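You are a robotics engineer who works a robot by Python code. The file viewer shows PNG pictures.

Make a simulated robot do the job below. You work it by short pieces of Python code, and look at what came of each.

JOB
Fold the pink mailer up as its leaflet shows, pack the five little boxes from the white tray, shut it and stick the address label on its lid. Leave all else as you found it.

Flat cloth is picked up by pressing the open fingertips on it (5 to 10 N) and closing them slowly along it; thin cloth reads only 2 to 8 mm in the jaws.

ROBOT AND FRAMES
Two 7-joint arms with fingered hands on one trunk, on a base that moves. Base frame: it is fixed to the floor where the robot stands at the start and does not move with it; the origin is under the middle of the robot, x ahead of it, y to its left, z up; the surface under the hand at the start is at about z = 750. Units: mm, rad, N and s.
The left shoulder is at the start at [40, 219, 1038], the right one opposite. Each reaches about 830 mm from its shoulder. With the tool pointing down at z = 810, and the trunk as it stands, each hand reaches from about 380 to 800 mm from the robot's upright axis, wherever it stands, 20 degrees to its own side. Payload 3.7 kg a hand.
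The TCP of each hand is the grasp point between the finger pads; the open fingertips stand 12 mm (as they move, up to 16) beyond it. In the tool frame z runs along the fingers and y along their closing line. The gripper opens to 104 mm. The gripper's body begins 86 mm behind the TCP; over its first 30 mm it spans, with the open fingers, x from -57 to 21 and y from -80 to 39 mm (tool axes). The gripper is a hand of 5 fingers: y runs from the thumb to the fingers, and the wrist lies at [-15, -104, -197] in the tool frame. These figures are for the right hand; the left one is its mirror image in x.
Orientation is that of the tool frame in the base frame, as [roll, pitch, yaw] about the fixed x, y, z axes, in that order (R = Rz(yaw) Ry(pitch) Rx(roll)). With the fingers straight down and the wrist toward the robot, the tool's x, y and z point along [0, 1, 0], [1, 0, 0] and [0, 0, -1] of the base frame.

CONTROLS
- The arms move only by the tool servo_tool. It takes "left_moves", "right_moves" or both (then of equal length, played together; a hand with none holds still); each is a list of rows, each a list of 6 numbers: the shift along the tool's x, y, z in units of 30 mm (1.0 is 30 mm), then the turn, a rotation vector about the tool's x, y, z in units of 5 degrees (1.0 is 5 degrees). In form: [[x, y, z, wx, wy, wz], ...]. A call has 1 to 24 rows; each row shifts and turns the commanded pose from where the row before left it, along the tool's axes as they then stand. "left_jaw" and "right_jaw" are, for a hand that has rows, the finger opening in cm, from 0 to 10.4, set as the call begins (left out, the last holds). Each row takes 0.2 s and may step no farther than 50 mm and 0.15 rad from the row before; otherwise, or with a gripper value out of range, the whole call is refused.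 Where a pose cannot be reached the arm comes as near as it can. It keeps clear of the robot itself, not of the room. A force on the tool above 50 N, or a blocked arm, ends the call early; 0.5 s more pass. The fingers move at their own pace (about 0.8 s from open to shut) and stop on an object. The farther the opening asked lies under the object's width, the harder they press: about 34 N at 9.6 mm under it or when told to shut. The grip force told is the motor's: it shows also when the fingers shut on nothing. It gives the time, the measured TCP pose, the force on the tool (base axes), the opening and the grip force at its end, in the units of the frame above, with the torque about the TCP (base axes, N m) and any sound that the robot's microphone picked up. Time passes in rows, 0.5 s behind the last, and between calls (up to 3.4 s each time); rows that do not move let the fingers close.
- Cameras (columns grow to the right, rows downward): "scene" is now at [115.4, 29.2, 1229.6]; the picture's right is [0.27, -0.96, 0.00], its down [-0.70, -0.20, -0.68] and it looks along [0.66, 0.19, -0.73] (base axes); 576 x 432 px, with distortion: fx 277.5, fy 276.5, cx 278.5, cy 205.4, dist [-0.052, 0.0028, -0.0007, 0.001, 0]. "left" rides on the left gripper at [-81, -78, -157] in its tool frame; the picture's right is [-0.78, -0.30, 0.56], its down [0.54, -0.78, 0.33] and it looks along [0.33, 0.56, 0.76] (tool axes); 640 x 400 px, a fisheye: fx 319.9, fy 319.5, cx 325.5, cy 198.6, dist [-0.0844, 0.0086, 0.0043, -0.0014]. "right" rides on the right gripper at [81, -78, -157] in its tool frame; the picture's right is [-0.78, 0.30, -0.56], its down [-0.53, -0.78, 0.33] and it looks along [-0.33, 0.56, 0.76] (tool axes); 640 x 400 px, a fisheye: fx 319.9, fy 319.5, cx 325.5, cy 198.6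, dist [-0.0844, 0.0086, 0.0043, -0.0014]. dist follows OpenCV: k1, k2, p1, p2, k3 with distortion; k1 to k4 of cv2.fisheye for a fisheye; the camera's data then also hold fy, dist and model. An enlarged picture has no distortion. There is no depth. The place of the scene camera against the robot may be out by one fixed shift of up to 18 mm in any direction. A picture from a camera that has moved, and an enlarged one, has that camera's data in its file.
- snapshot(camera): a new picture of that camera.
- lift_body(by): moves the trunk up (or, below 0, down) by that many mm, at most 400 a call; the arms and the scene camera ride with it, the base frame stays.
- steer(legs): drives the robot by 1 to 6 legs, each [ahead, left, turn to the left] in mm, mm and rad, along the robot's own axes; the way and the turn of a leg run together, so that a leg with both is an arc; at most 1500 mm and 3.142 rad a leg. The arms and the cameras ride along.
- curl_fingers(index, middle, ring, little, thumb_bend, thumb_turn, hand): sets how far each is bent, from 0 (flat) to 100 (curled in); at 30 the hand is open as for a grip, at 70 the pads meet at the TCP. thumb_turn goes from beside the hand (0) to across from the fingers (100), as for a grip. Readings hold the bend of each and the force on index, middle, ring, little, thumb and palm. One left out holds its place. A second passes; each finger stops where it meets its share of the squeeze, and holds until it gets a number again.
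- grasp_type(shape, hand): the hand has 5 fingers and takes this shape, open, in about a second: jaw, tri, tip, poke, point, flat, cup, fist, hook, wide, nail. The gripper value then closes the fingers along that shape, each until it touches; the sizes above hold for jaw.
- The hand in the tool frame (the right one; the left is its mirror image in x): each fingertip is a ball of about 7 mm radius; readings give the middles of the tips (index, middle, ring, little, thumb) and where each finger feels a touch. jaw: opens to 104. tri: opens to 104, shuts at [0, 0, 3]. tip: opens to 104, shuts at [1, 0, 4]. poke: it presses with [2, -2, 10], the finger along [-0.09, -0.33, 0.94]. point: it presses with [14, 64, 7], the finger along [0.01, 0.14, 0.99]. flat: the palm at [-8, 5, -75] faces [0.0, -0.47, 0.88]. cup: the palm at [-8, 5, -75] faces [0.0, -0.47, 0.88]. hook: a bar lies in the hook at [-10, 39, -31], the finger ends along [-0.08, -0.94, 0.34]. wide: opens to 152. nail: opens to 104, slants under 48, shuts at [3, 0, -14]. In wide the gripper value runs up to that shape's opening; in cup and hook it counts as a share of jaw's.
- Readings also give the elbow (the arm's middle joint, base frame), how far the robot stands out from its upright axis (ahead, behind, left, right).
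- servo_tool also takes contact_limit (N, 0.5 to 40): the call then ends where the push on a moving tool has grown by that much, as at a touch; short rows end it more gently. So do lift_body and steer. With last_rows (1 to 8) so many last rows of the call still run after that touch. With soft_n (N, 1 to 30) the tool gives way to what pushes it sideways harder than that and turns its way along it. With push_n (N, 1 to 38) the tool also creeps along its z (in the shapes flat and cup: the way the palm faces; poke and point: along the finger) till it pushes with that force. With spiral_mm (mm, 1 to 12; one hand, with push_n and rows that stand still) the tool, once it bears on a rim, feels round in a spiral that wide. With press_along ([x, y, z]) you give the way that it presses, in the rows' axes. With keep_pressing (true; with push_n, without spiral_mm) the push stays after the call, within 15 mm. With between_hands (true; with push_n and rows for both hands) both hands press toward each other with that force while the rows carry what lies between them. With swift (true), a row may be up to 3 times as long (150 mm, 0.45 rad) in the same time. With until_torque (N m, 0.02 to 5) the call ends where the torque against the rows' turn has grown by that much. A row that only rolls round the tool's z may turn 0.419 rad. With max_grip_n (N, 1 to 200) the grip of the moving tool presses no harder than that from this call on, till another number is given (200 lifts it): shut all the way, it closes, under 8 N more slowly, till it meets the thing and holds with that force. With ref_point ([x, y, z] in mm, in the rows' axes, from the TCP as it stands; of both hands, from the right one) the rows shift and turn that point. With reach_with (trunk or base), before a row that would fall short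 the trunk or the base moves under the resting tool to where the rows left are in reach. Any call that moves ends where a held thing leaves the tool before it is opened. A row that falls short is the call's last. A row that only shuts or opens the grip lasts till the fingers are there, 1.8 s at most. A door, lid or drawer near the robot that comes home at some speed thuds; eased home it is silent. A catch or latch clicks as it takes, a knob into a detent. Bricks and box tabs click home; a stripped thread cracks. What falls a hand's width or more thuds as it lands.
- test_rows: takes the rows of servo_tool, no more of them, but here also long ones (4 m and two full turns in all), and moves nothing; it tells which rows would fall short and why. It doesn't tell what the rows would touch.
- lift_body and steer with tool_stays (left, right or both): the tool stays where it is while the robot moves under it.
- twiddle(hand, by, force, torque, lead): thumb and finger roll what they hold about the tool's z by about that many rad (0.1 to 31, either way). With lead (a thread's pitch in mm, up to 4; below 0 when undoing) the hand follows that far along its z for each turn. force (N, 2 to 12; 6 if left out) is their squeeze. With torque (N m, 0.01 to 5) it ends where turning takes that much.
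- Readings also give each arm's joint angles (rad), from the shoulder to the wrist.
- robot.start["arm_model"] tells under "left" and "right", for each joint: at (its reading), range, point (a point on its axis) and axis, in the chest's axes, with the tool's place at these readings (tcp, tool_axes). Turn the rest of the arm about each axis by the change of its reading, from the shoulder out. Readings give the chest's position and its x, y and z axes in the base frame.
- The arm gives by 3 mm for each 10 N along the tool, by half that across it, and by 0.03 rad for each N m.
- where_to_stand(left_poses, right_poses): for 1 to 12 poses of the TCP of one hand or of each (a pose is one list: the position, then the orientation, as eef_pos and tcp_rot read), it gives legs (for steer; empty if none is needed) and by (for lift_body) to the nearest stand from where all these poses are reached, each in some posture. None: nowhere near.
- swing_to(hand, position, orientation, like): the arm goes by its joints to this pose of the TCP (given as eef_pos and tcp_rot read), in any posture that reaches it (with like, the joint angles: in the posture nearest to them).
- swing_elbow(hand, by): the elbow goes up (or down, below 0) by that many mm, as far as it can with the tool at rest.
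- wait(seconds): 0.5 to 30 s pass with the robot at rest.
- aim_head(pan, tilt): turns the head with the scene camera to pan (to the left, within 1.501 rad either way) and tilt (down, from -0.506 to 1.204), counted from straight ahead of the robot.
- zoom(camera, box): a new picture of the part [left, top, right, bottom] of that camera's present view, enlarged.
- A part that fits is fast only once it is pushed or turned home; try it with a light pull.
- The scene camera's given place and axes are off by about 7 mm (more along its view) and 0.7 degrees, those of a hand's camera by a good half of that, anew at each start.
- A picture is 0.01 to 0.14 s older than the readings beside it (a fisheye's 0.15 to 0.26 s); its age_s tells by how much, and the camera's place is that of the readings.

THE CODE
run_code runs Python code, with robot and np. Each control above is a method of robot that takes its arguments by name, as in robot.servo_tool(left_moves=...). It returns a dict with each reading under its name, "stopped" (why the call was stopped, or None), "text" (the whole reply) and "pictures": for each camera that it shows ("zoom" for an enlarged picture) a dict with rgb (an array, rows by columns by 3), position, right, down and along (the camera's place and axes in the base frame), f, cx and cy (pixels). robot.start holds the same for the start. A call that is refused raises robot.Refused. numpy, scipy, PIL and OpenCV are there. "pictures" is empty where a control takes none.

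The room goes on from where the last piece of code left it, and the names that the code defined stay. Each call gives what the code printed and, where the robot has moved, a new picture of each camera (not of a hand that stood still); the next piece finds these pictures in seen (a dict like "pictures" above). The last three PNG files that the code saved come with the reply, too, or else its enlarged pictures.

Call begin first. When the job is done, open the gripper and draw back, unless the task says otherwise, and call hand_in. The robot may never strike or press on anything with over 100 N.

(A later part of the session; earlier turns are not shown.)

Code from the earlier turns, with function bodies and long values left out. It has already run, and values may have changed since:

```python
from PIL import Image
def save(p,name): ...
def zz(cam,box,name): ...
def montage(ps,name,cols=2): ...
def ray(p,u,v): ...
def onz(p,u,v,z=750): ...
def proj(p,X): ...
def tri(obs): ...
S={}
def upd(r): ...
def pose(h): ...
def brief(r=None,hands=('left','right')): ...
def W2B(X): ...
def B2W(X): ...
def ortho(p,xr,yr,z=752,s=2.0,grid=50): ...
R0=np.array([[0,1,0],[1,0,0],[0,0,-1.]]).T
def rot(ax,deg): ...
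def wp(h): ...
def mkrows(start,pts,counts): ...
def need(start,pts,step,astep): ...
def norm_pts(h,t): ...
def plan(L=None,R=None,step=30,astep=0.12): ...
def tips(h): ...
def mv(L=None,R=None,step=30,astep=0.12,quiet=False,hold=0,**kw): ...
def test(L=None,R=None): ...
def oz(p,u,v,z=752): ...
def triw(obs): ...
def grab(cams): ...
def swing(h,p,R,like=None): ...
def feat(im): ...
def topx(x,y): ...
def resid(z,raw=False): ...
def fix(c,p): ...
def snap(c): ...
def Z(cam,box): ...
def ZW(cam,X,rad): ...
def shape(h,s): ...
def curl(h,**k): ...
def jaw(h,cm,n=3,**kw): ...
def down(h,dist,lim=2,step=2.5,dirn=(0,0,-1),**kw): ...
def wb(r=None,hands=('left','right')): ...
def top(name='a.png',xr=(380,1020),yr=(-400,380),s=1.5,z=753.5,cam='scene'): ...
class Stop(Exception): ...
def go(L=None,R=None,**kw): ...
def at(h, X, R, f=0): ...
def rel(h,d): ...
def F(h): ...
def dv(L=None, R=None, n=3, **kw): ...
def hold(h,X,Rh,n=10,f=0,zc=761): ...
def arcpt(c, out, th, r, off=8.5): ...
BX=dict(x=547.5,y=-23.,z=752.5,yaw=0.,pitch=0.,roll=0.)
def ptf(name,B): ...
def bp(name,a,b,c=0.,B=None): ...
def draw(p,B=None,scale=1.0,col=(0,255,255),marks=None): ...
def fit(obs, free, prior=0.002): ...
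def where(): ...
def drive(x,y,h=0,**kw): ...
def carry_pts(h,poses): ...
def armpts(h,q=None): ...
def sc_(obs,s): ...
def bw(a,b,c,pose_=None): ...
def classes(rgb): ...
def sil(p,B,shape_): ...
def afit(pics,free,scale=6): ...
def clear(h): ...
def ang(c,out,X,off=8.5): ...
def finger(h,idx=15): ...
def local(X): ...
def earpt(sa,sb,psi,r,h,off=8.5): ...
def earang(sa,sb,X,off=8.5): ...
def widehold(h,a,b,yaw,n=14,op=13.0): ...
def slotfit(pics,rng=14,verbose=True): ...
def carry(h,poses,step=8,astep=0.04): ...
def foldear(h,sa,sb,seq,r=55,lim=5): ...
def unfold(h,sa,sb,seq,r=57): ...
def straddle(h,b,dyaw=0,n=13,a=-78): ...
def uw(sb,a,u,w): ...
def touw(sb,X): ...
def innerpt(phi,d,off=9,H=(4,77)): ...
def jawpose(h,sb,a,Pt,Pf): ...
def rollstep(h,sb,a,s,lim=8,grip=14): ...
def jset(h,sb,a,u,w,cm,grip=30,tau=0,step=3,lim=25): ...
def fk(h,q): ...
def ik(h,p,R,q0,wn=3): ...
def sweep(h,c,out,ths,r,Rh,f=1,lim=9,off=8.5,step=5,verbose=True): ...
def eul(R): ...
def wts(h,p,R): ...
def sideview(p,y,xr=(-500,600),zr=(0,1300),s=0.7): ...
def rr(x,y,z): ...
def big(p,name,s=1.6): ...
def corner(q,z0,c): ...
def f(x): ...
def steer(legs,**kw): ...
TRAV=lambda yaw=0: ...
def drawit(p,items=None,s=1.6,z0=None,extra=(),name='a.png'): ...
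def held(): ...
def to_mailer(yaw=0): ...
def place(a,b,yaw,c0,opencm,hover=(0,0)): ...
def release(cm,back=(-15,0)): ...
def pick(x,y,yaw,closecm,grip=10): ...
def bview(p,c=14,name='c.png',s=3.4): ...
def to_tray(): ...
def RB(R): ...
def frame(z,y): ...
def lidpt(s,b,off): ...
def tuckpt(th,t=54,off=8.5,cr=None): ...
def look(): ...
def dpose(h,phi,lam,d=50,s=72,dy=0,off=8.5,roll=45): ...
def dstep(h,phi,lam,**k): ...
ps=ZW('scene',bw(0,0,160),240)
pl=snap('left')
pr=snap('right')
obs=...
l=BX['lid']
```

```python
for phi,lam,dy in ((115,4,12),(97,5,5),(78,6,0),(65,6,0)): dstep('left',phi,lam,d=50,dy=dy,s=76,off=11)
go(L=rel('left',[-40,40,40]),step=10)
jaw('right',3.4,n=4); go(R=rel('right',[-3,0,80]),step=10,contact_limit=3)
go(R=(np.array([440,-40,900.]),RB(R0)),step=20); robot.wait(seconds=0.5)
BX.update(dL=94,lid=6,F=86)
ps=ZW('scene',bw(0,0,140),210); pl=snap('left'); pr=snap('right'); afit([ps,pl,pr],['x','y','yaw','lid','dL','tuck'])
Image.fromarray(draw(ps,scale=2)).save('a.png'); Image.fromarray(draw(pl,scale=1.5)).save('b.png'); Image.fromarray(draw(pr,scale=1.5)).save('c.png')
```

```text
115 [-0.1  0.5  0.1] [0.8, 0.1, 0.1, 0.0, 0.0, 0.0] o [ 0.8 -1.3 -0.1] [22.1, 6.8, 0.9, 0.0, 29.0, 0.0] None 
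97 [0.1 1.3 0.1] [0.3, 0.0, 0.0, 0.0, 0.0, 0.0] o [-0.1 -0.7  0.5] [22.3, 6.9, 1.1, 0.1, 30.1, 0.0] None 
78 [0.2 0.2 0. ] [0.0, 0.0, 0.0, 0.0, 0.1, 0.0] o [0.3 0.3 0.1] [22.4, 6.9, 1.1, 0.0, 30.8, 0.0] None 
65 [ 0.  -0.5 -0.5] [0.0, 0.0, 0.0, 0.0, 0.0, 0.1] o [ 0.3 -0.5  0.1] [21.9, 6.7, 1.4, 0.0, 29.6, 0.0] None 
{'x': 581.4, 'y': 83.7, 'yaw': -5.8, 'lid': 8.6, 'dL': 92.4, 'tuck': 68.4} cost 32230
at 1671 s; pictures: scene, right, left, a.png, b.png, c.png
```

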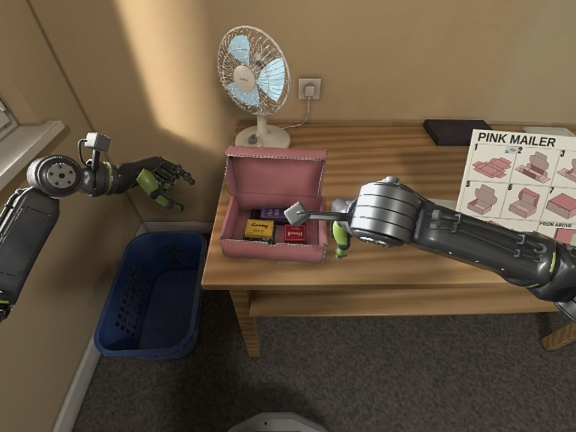

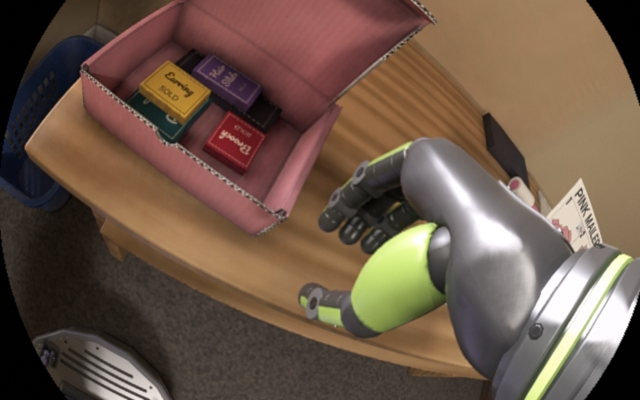

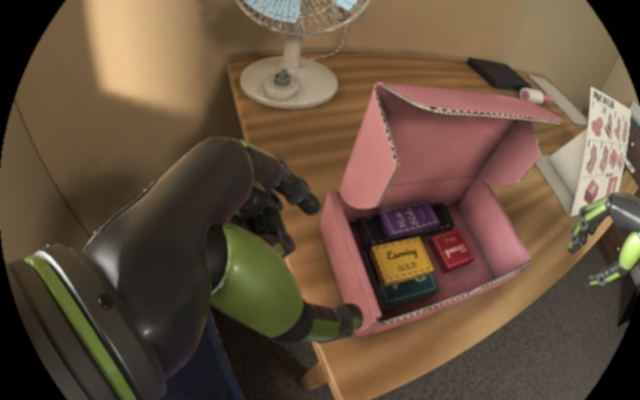

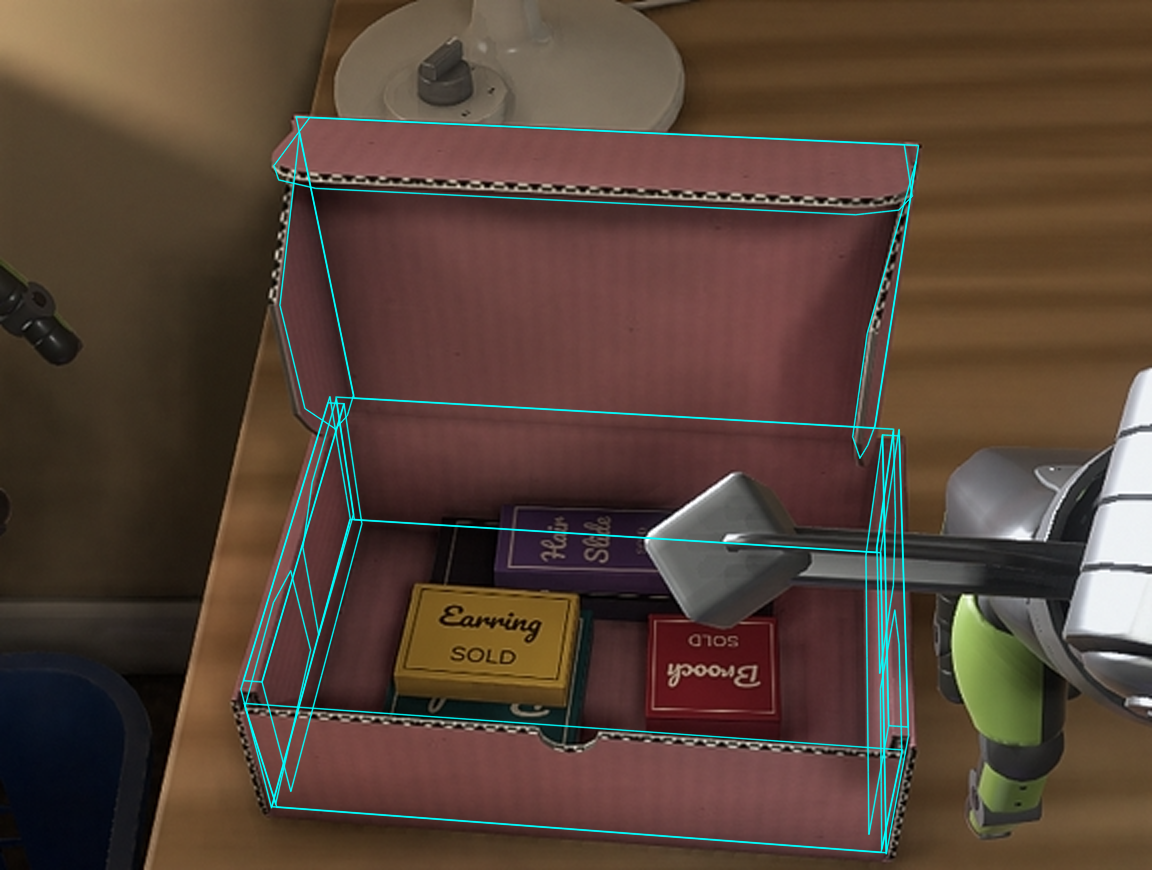

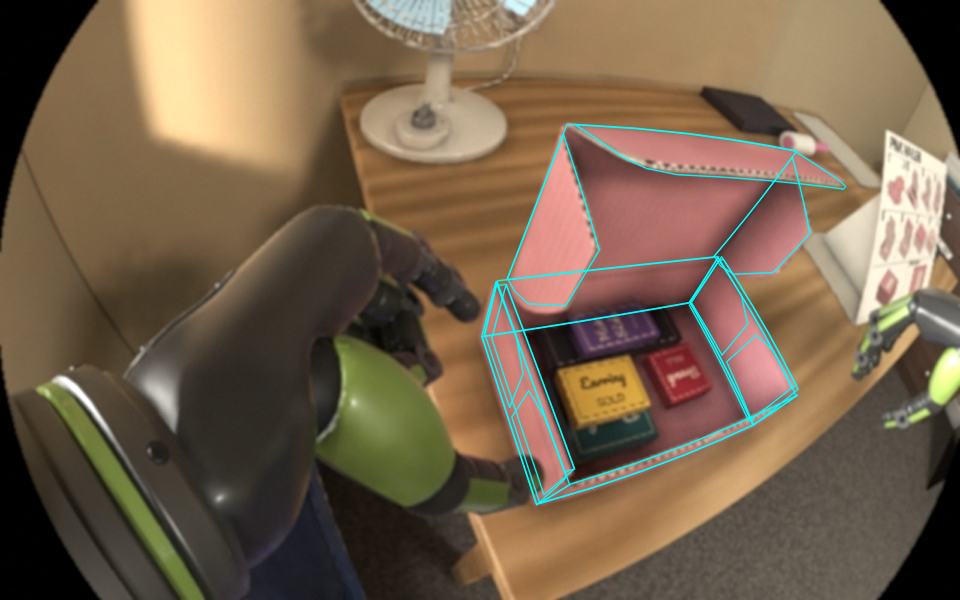

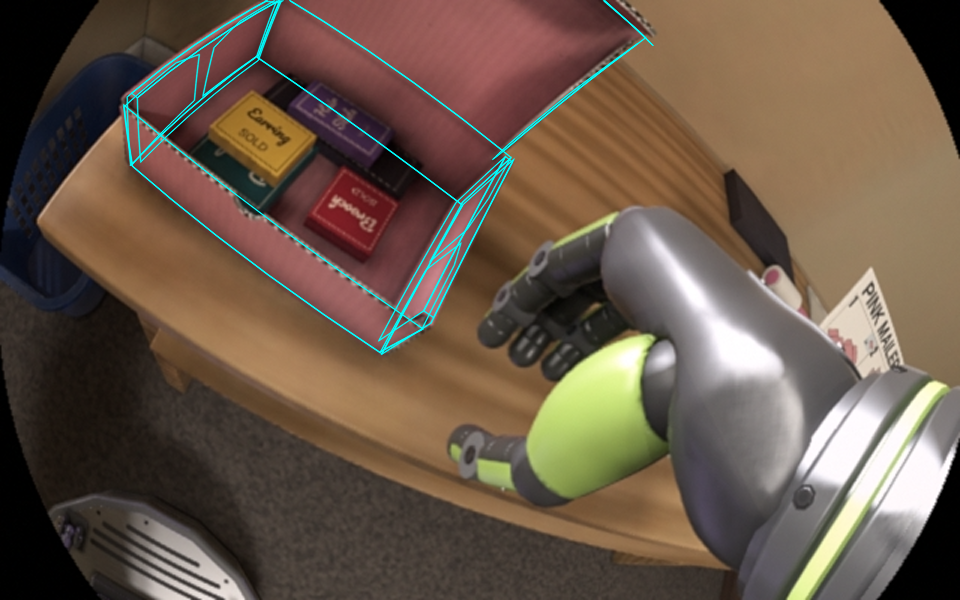

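```python
BX.update(lid=7.5,tuck=67.5,F=85)
jaw('right',10.4); TJ=[-3.,59.,3.5]
def onp(name,u,lam,th,b=0,off=8.5):
    B=dict(BX); B.update(lid=lam,tuck=th); return bp(name,(309.5 if name=='tuck' else 154)+u,b,-off,B)
Rh=RB(rot('y',8)@R0)
go(R=(np.array([470,20,1040.]),Rh),step=20)
go(R=at('right',onp('tuck',18,7.5,68,off=35),Rh,TJ),step=15); go(R=at('right',onp('tuck',18,7.5,68,off=11),Rh,TJ),step=6,contact_limit=3)
for lam,th in ((9,74),(16,77),(24,78),(32,78)):
    r=mv(R=at('right',onp('tuck',18,lam,th,off=7.5),Rh,TJ),step=4,contact_limit=9,quiet=True,hold=1)
    print(lam,np.round(F('right'),1),S['right_finger forces'],r['stopped']); BX.update(lid=lam,tuck=th)
    if r['stopped']: break
look()
```

```text
9 [-0.4 -0.7  2.1] [0.0, 2.2, 0.0, 0.0, 0.0, 0.0] None
16 [-1.4 -0.5  5.3] [0.0, 5.1, 0.0, 0.0, 0.0, 0.0] None
24 [-1.7 -0.1  6.8] [0.0, 7.2, 0.1, 0.1, 0.0, 0.1] None
32 [-1.5 -0.3  5.7] [0.1, 5.6, 0.1, 0.0, 0.0, 0.0] None
at 1691 s; pictures: scene, right, a.png, b.png, c.png
```

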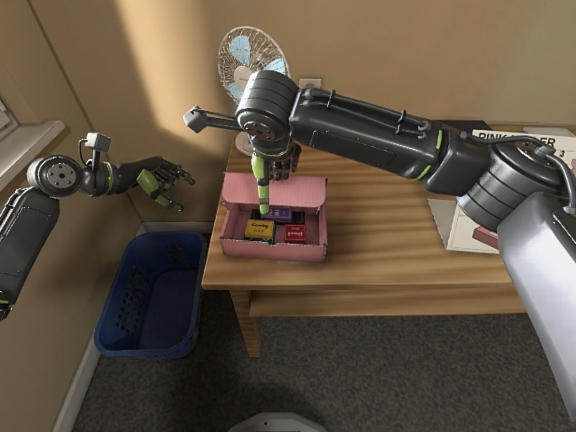

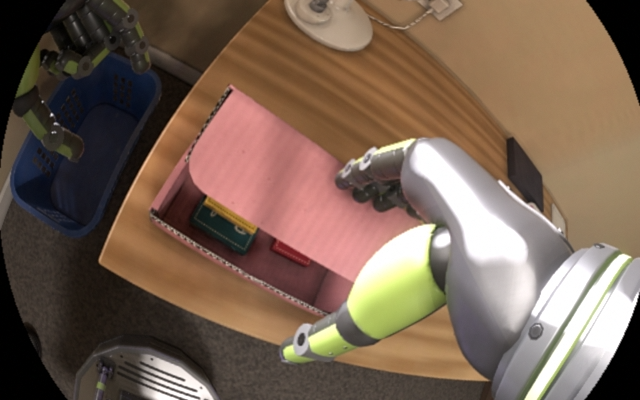

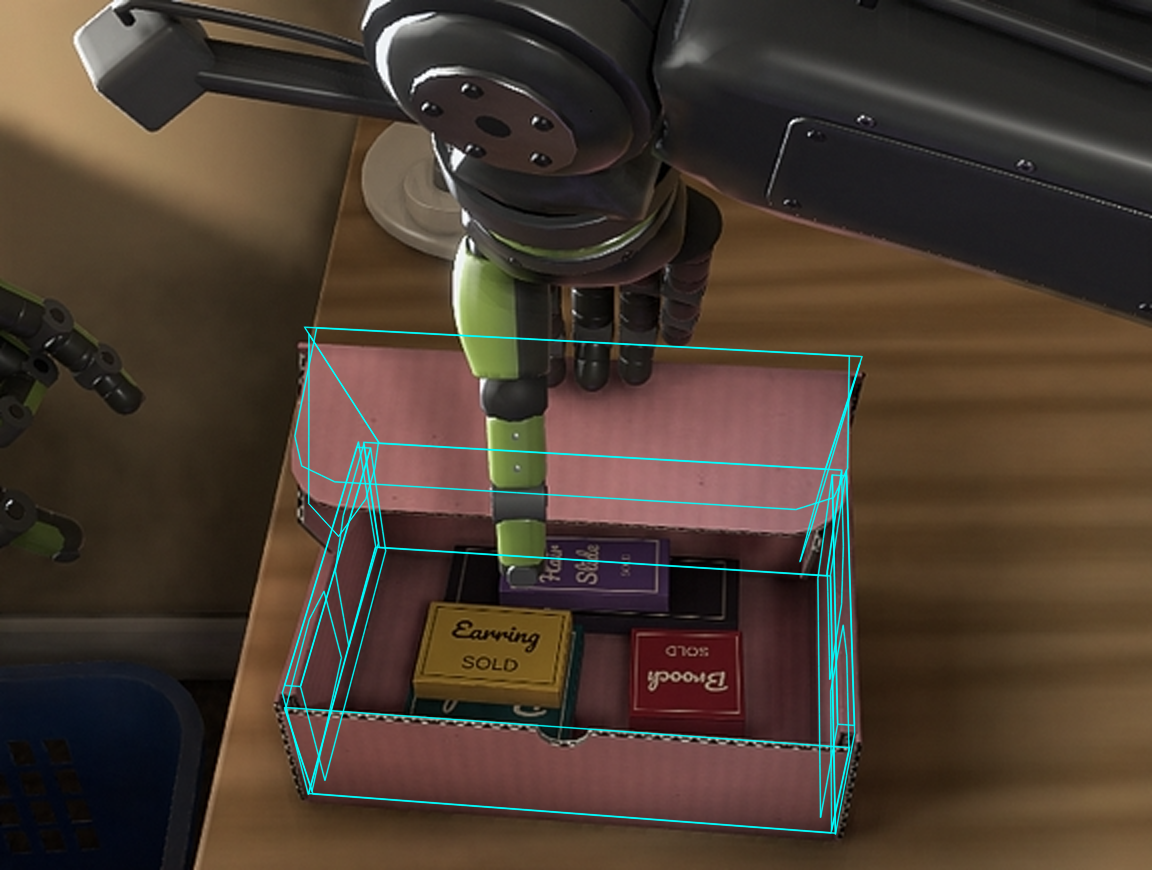

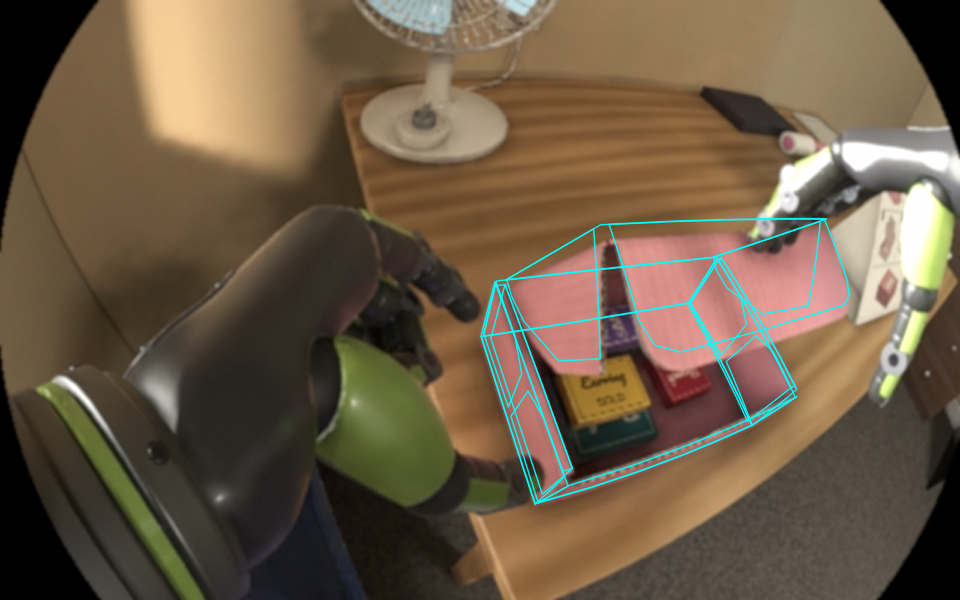

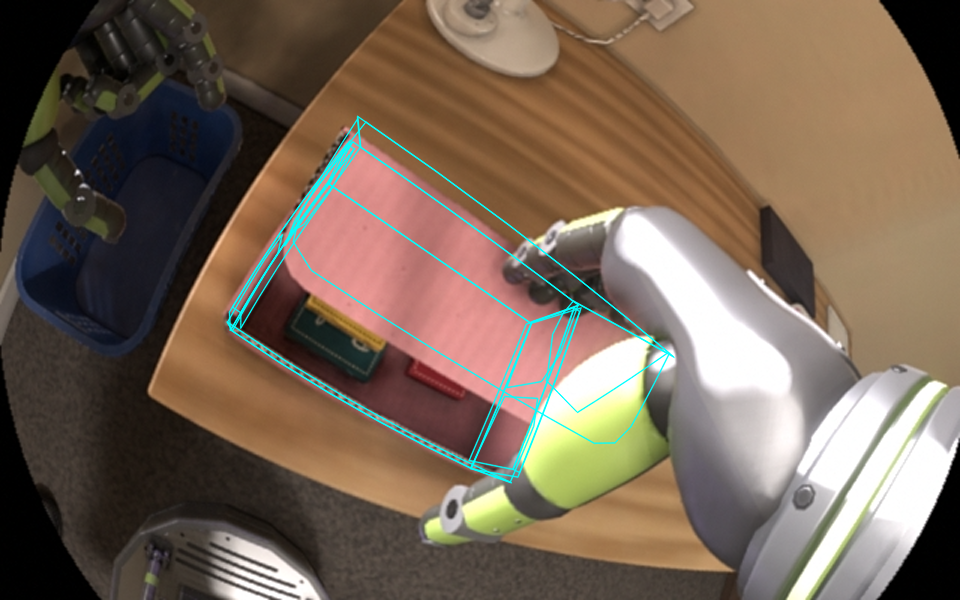

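```python
for lam,th in ((40,80),(48,80)):
    r=mv(R=at('right',onp('tuck',19,lam,th,off=7.5),Rh,TJ),step=4,contact_limit=9,quiet=True,hold=1)
    print(lam,np.round(F('right'),1),S['right_finger forces'],r['stopped']); BX.update(lid=lam+3,tuck=th)
    if r['stopped']: break
big(ZW('left',bw(20,112,85),85),'b.png',1.4)
Image.fromarray(draw(ZW('scene',bw(0,0,100),190),scale=2)).save('a.png'); Image.fromarray(draw(snap('left'),scale=1.5)).save('c.png')
```

```text
40 [-0.4  0.2  2.9] [0.1, 2.5, 0.1, 0.0, 0.0, 0.0] None
48 [0.1 0.5 0.2] [0.1, 1.4, 0.1, 0.0, 0.0, 0.0] None
at 1699 s; pictures: scene, right, b.png, a.png, c.png
```

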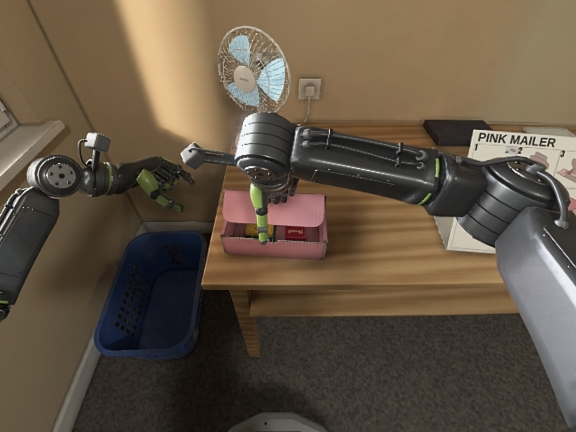

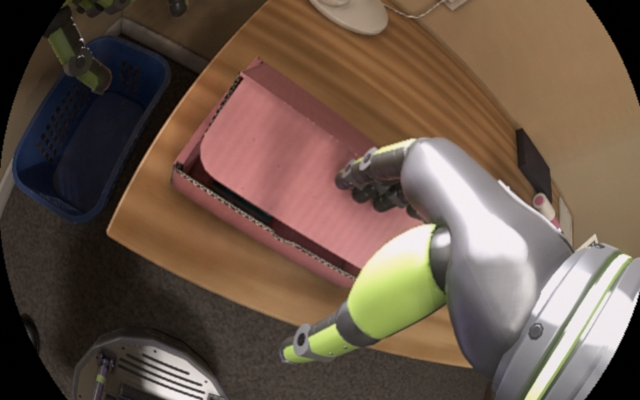

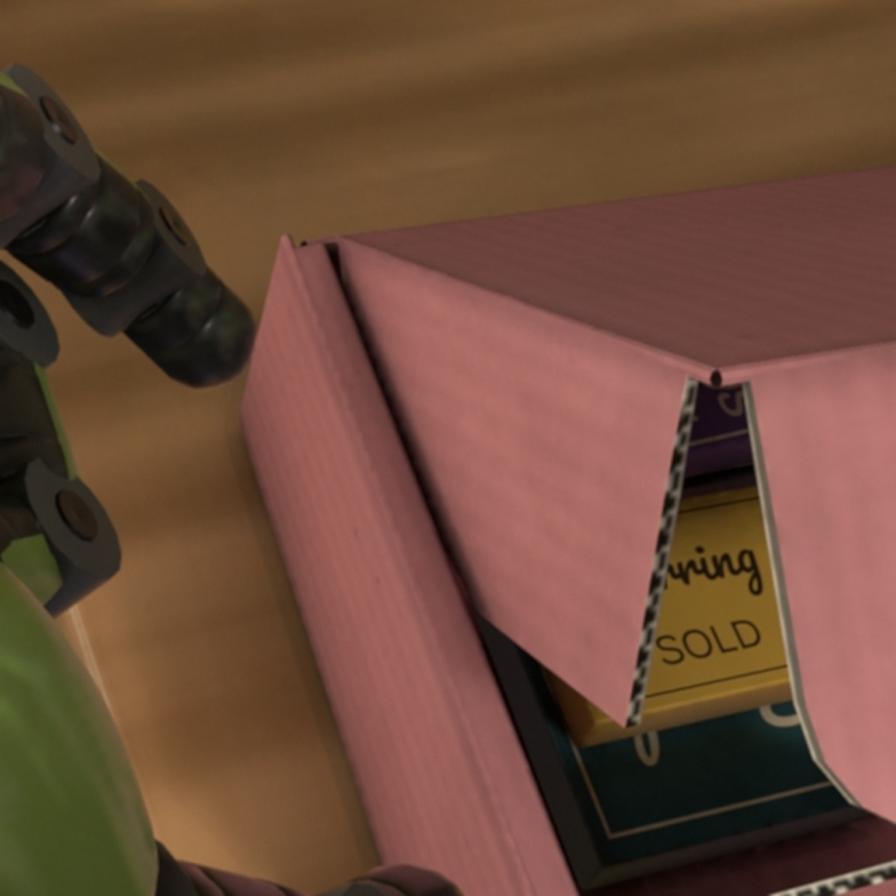

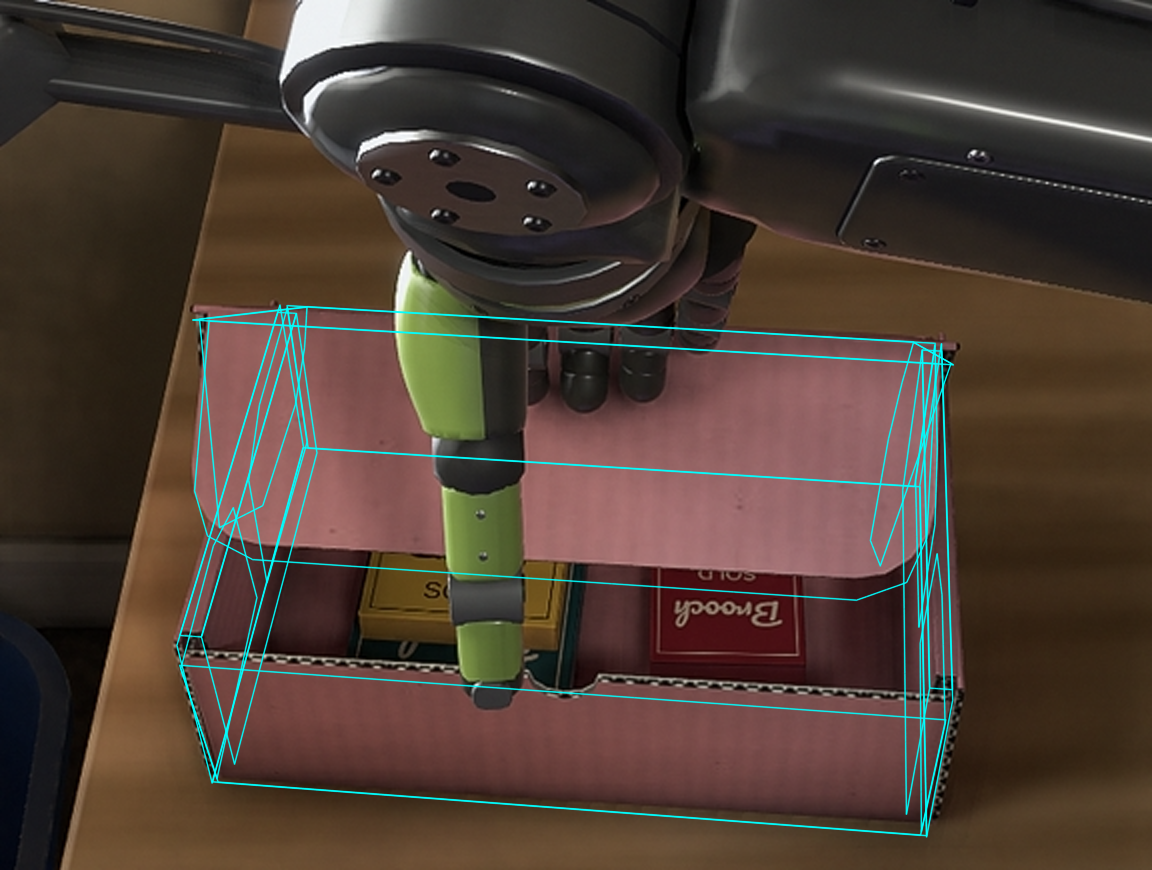

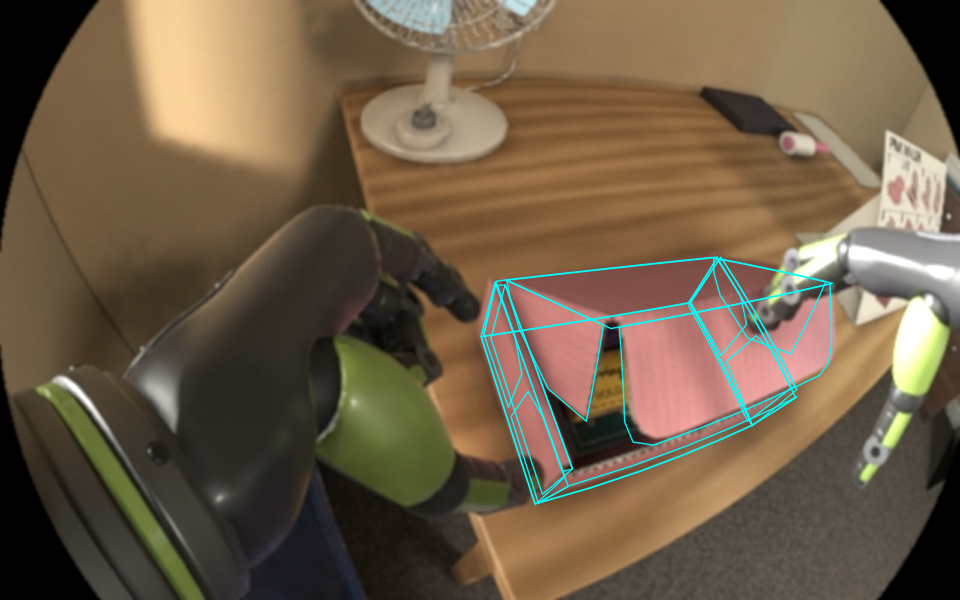

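```python
for lam in (40,30,20):
    go(R=at('right',onp('tuck',19,lam,70,off=12),Rh,TJ),step=5); print(lam,np.round(F('right'),1),S['right_finger forces'])
go(R=rel('right',[-20,-30,50]),step=12); robot.wait(seconds=0.5)
BX.update(lid=28,tuck=68,F=87)
ps=ZW('scene',bw(0,0,110),200); pl=snap('left'); pr=snap('right'); afit([ps,pl,pr],['x','y','yaw','lid','tuck'])
Image.fromarray(draw(ps,scale=2)).save('a.png'); Image.fromarray(draw(pl,scale=1.5)).save('b.png'); Image.fromarray(draw(pr,scale=1.5)).save('c.png')
```

```text
40 [-0.4  0.5 -0.3] [0.1, 0.2, 0.0, 0.0, 0.0, 0.1]
30 [-0.4  0.3  0.3] [0.1, 0.1, 0.0, 0.1, 0.0, 0.0]
20 [-0.5 -0.3  0.4] [0.0, 0.1, 0.0, 0.0, 0.0, 0.0]
{'x': 585.9, 'y': 83.6, 'yaw': -5.0, 'lid': 36.3, 'tuck': 66.2} cost 24623
at 1709 s; pictures: scene, right, a.png, b.png, c.png
```

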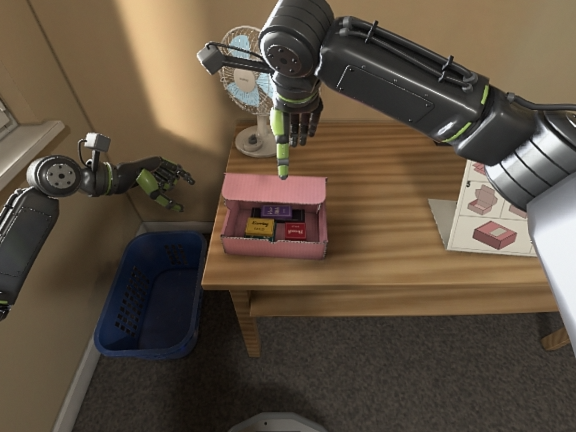

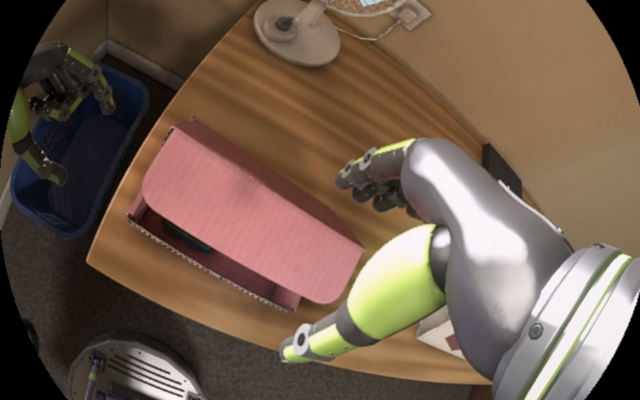

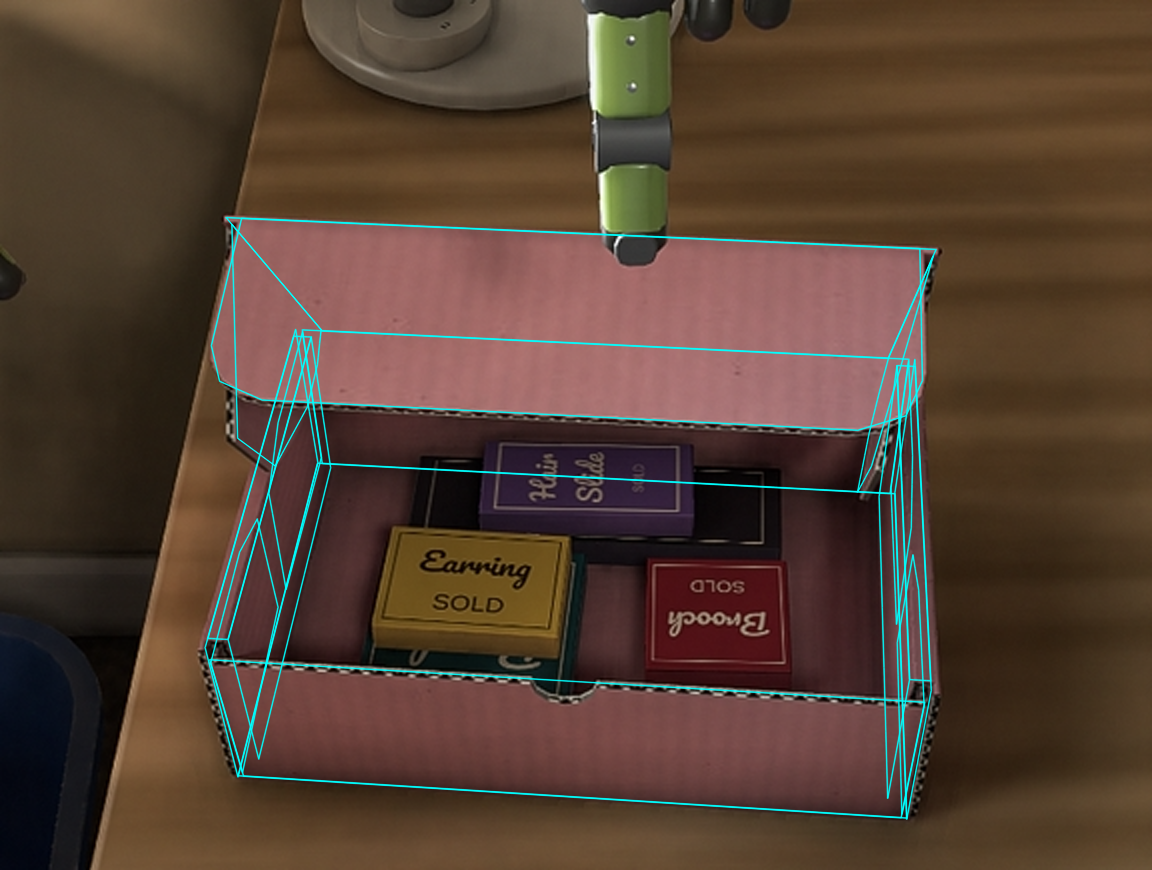

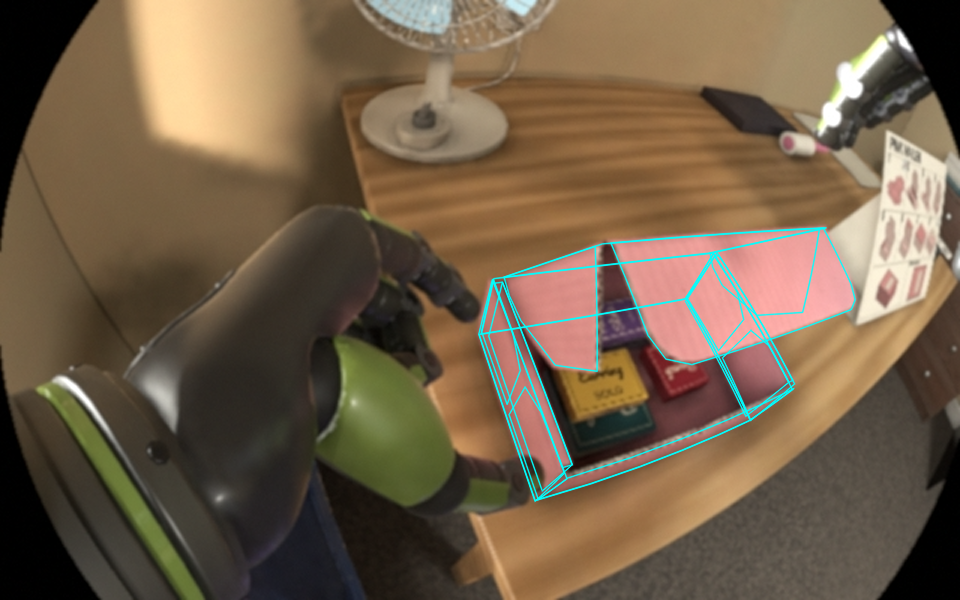

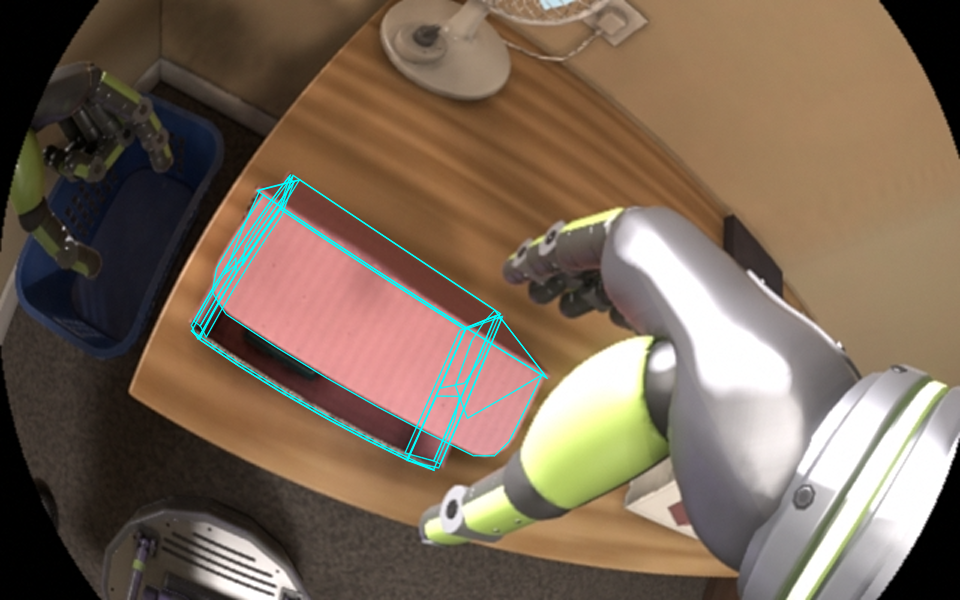

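```python
go(R=rel('right',[-100,-30,0]),step=20); go(L=(np.array([470,340,960.]),rot('z',-45)@R0),step=20,astep=0.1)
drive(150,70,0); print(clear('right'),clear('left'))
shape('left','tri'); jaw('left',10.4); print(S['left_fingertips'])
def lidjaw(lam,th,s=128,t=44,b=0,ot=8.0,of=7.5):
    Pf=local(onp('lid',s,lam,th,b,of)); Pt=local(onp('tuck',t,lam,th,b,ot)); d=Pf-Pt; gap=np.linalg.norm(d); tau=np.degrees(np.arctan2(d[2],d[0]))
    return at('right',bw(*((Pf+Pt)/2)),RB(rot('y',-tau)@R0),[0,0,3.5]),(gap-15)/10,tau,Pf,Pt
for a in ((58,66),(60,80),(61,95),(62,107),(66,107),(70,106)): print(a,[np.round(x,1) for x in lidjaw(*a)[1:]])
Rh=RB(R0)
go(R=at('right',onp('lid',130,36,66,off=45)+[0,0,25],Rh,TJ),step=15)
go(R=at('right',onp('lid',130,36,66,off=12),Rh,TJ),step=6,contact_limit=3)
for lam in (42,50,58):
    r=mv(R=at('right',onp('lid',129,lam,66,off=7.5),Rh,TJ),step=4,contact_limit=6,quiet=True,hold=1)
    print(lam,np.round(F('right'),1),S['right_finger forces'],r['stopped']); BX.update(lid=lam)
    if r['stopped']: break
Image.fromarray(draw(ZW('scene',bw(0,0,100),200),scale=2)).save('a.png'); Image.fromarray(draw(snap('left'),scale=1.5)).save('b.png'); Image.fromarray(draw(snap('right'),scale=1.5)).save('c.png')
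```

```text
robot [144.355  66.543   0.001] [544.0, 350.0, 548.0, 412.0]
{'leaf': 167, 'fan': 254, 'sill': 707, 'elbow': [477.0, -282.0, 1202.0]} {'leaf': 671, 'fan': 210, 'sill': 241, 'elbow': [341.0, 534.0, 1027.0]}
[[-7.9, 58.7, 2.8], [7.2, 59.0, 3.0], [24.9, -7.1, -54.3], [36.8, -7.8, -61.7], [-0.1, -59.8, 1.7]]
(58, 66) [np.float64(5.4), np.float64(6.1), array([-19.8,  -0. , 152.2]), array([-88.4,  -0. , 144.9])]
(60, 80) [np.float64(5.1), np.float64(17.0), array([-22.5,  -0. , 148.6]), array([-85.2,  -0. , 129.5])]
(61, 95) [np.float64(4.6), np.float64(27.7), array([-23.8,  -0. , 146.8]), array([-77.7,  -0. , 118.5])]
(62, 107) [np.float64(4.1), np.float64(36.8), array([-25. ,  -0. , 144.9]), array([-70.3,  -0. , 111.1])]
(66, 107) [np.float64(4.1), np.float64(40.8), array([-29.7,  -0. , 137.3]), array([-72.4,  -0. , 100.4])]
(70, 106) [np.float64(4.2), np.float64(44.1), array([-33.8,  -0. , 129.4]), array([-74.6,  -0. ,  89.8])]
42 [ 0.8  0.1 -0.4] [0.1, 0.6, 0.1, 0.0, 0.1, 0.0] None
50 [ 1.  -0.5  0.6] [0.0, 0.7, 0.1, 0.0, 0.0, 0.0] None
58 [1.1 0.5 2.1] [0.1, 1.4, 0.0, 0.0, 0.0, 0.1] None
at 1731 s; pictures: scene, right, left, a.png, b.png, c.png
```

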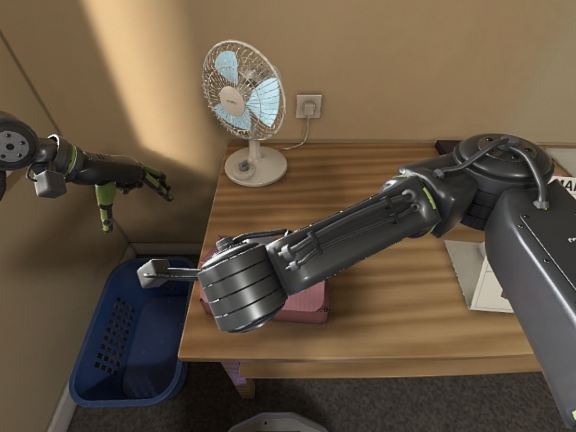

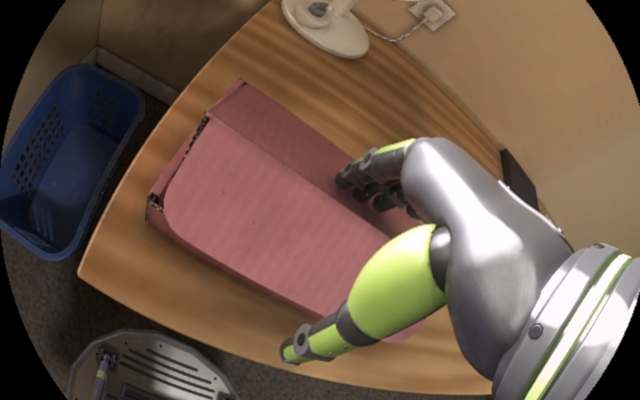

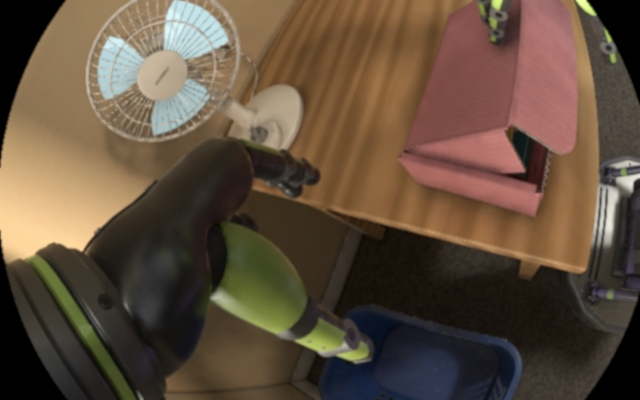

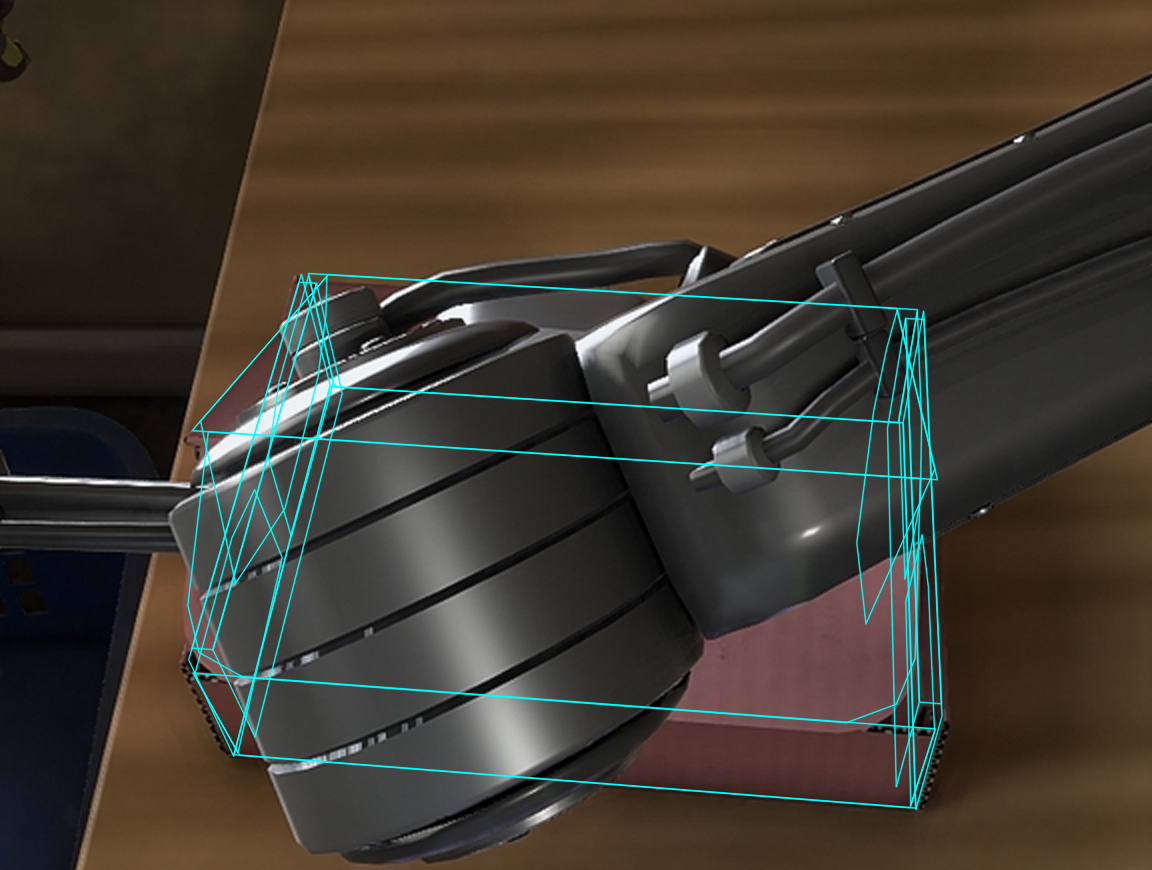

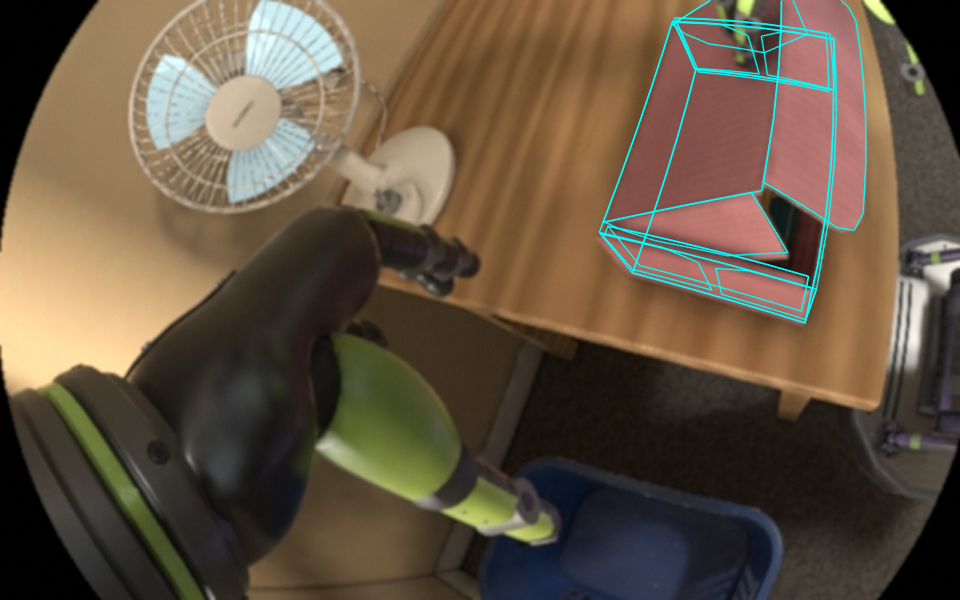

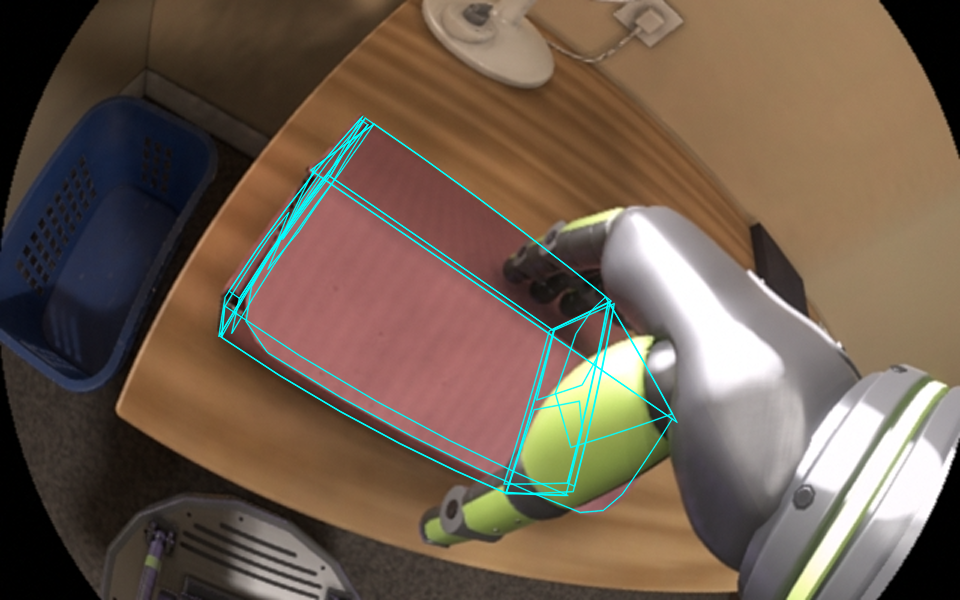

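```python
RST=RB(rot('y',6)@rot('z',-86.3)@R0)
print(local(np.array([[-7.9,58.7,2.8],[-0.1,-59.8,1.7]])@RST.T+bw(0,0,0)))
MID=[-4,0,2.3]
ta=at('left',bw(120,90,170),RST,MID); tb=at('left',bw(105,-3,110),RST,MID); tc=at('left',bw(100,-3,48),RST,MID)
test(L=[ta,tb,tc])
go(L=ta,step=20,astep=0.1); print(clear('left'))
go(L=tb,step=12,contact_limit=3); go(L=tc,step=8,contact_limit=3); print(clear('left'),local(tips('left')))
go(L=at('left',bw(91,-3,48),RST,MID),step=2,contact_limit=3); print(local(tips('left'))[[0,4]],S['left_finger forces'],F('right'))
Image.fromarray(draw(snap('left'),scale=1.5)).save('b.png'); Image.fromarray(draw(snap('right'),scale=1.5)).save('c.png')
```

```text
[[ -4.366 -59.087  -2.357]
 [ -4.115  59.669  -1.277]]
every row is in reach
left fingertips at the last pose, as now bent (base frame): [[576.0, 789.0, 800.0], [592.0, 791.0, 799.0], [608.0, 859.0, 855.0], [619.0, 861.0, 861.0], [571.0, 908.0, 801.0]]
{'leaf': 519, 'fan': 60, 'sill': 421, 'elbow': [486.0, 354.0, 1058.0]}
{'leaf': 422, 'fan': 74, 'sill': 469, 'elbow': [466.0, 305.0, 997.0]} [[ 99.885 -60.834  48.3  ]
 [114.87  -60.201  46.517]
 [134.411   6.803 102.143]
 [146.957   8.228 108.26 ]
 [100.485  57.921  49.471]]
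[[ 91.17  -61.807  47.392]
 [ 91.887  56.947  48.571]] [0.0, 0.0, 0.1, 0.0, 0.1, 0.0] [ 0.793 -0.108  0.7  ]
at 1747 s; pictures: scene, left, b.png, c.png
```

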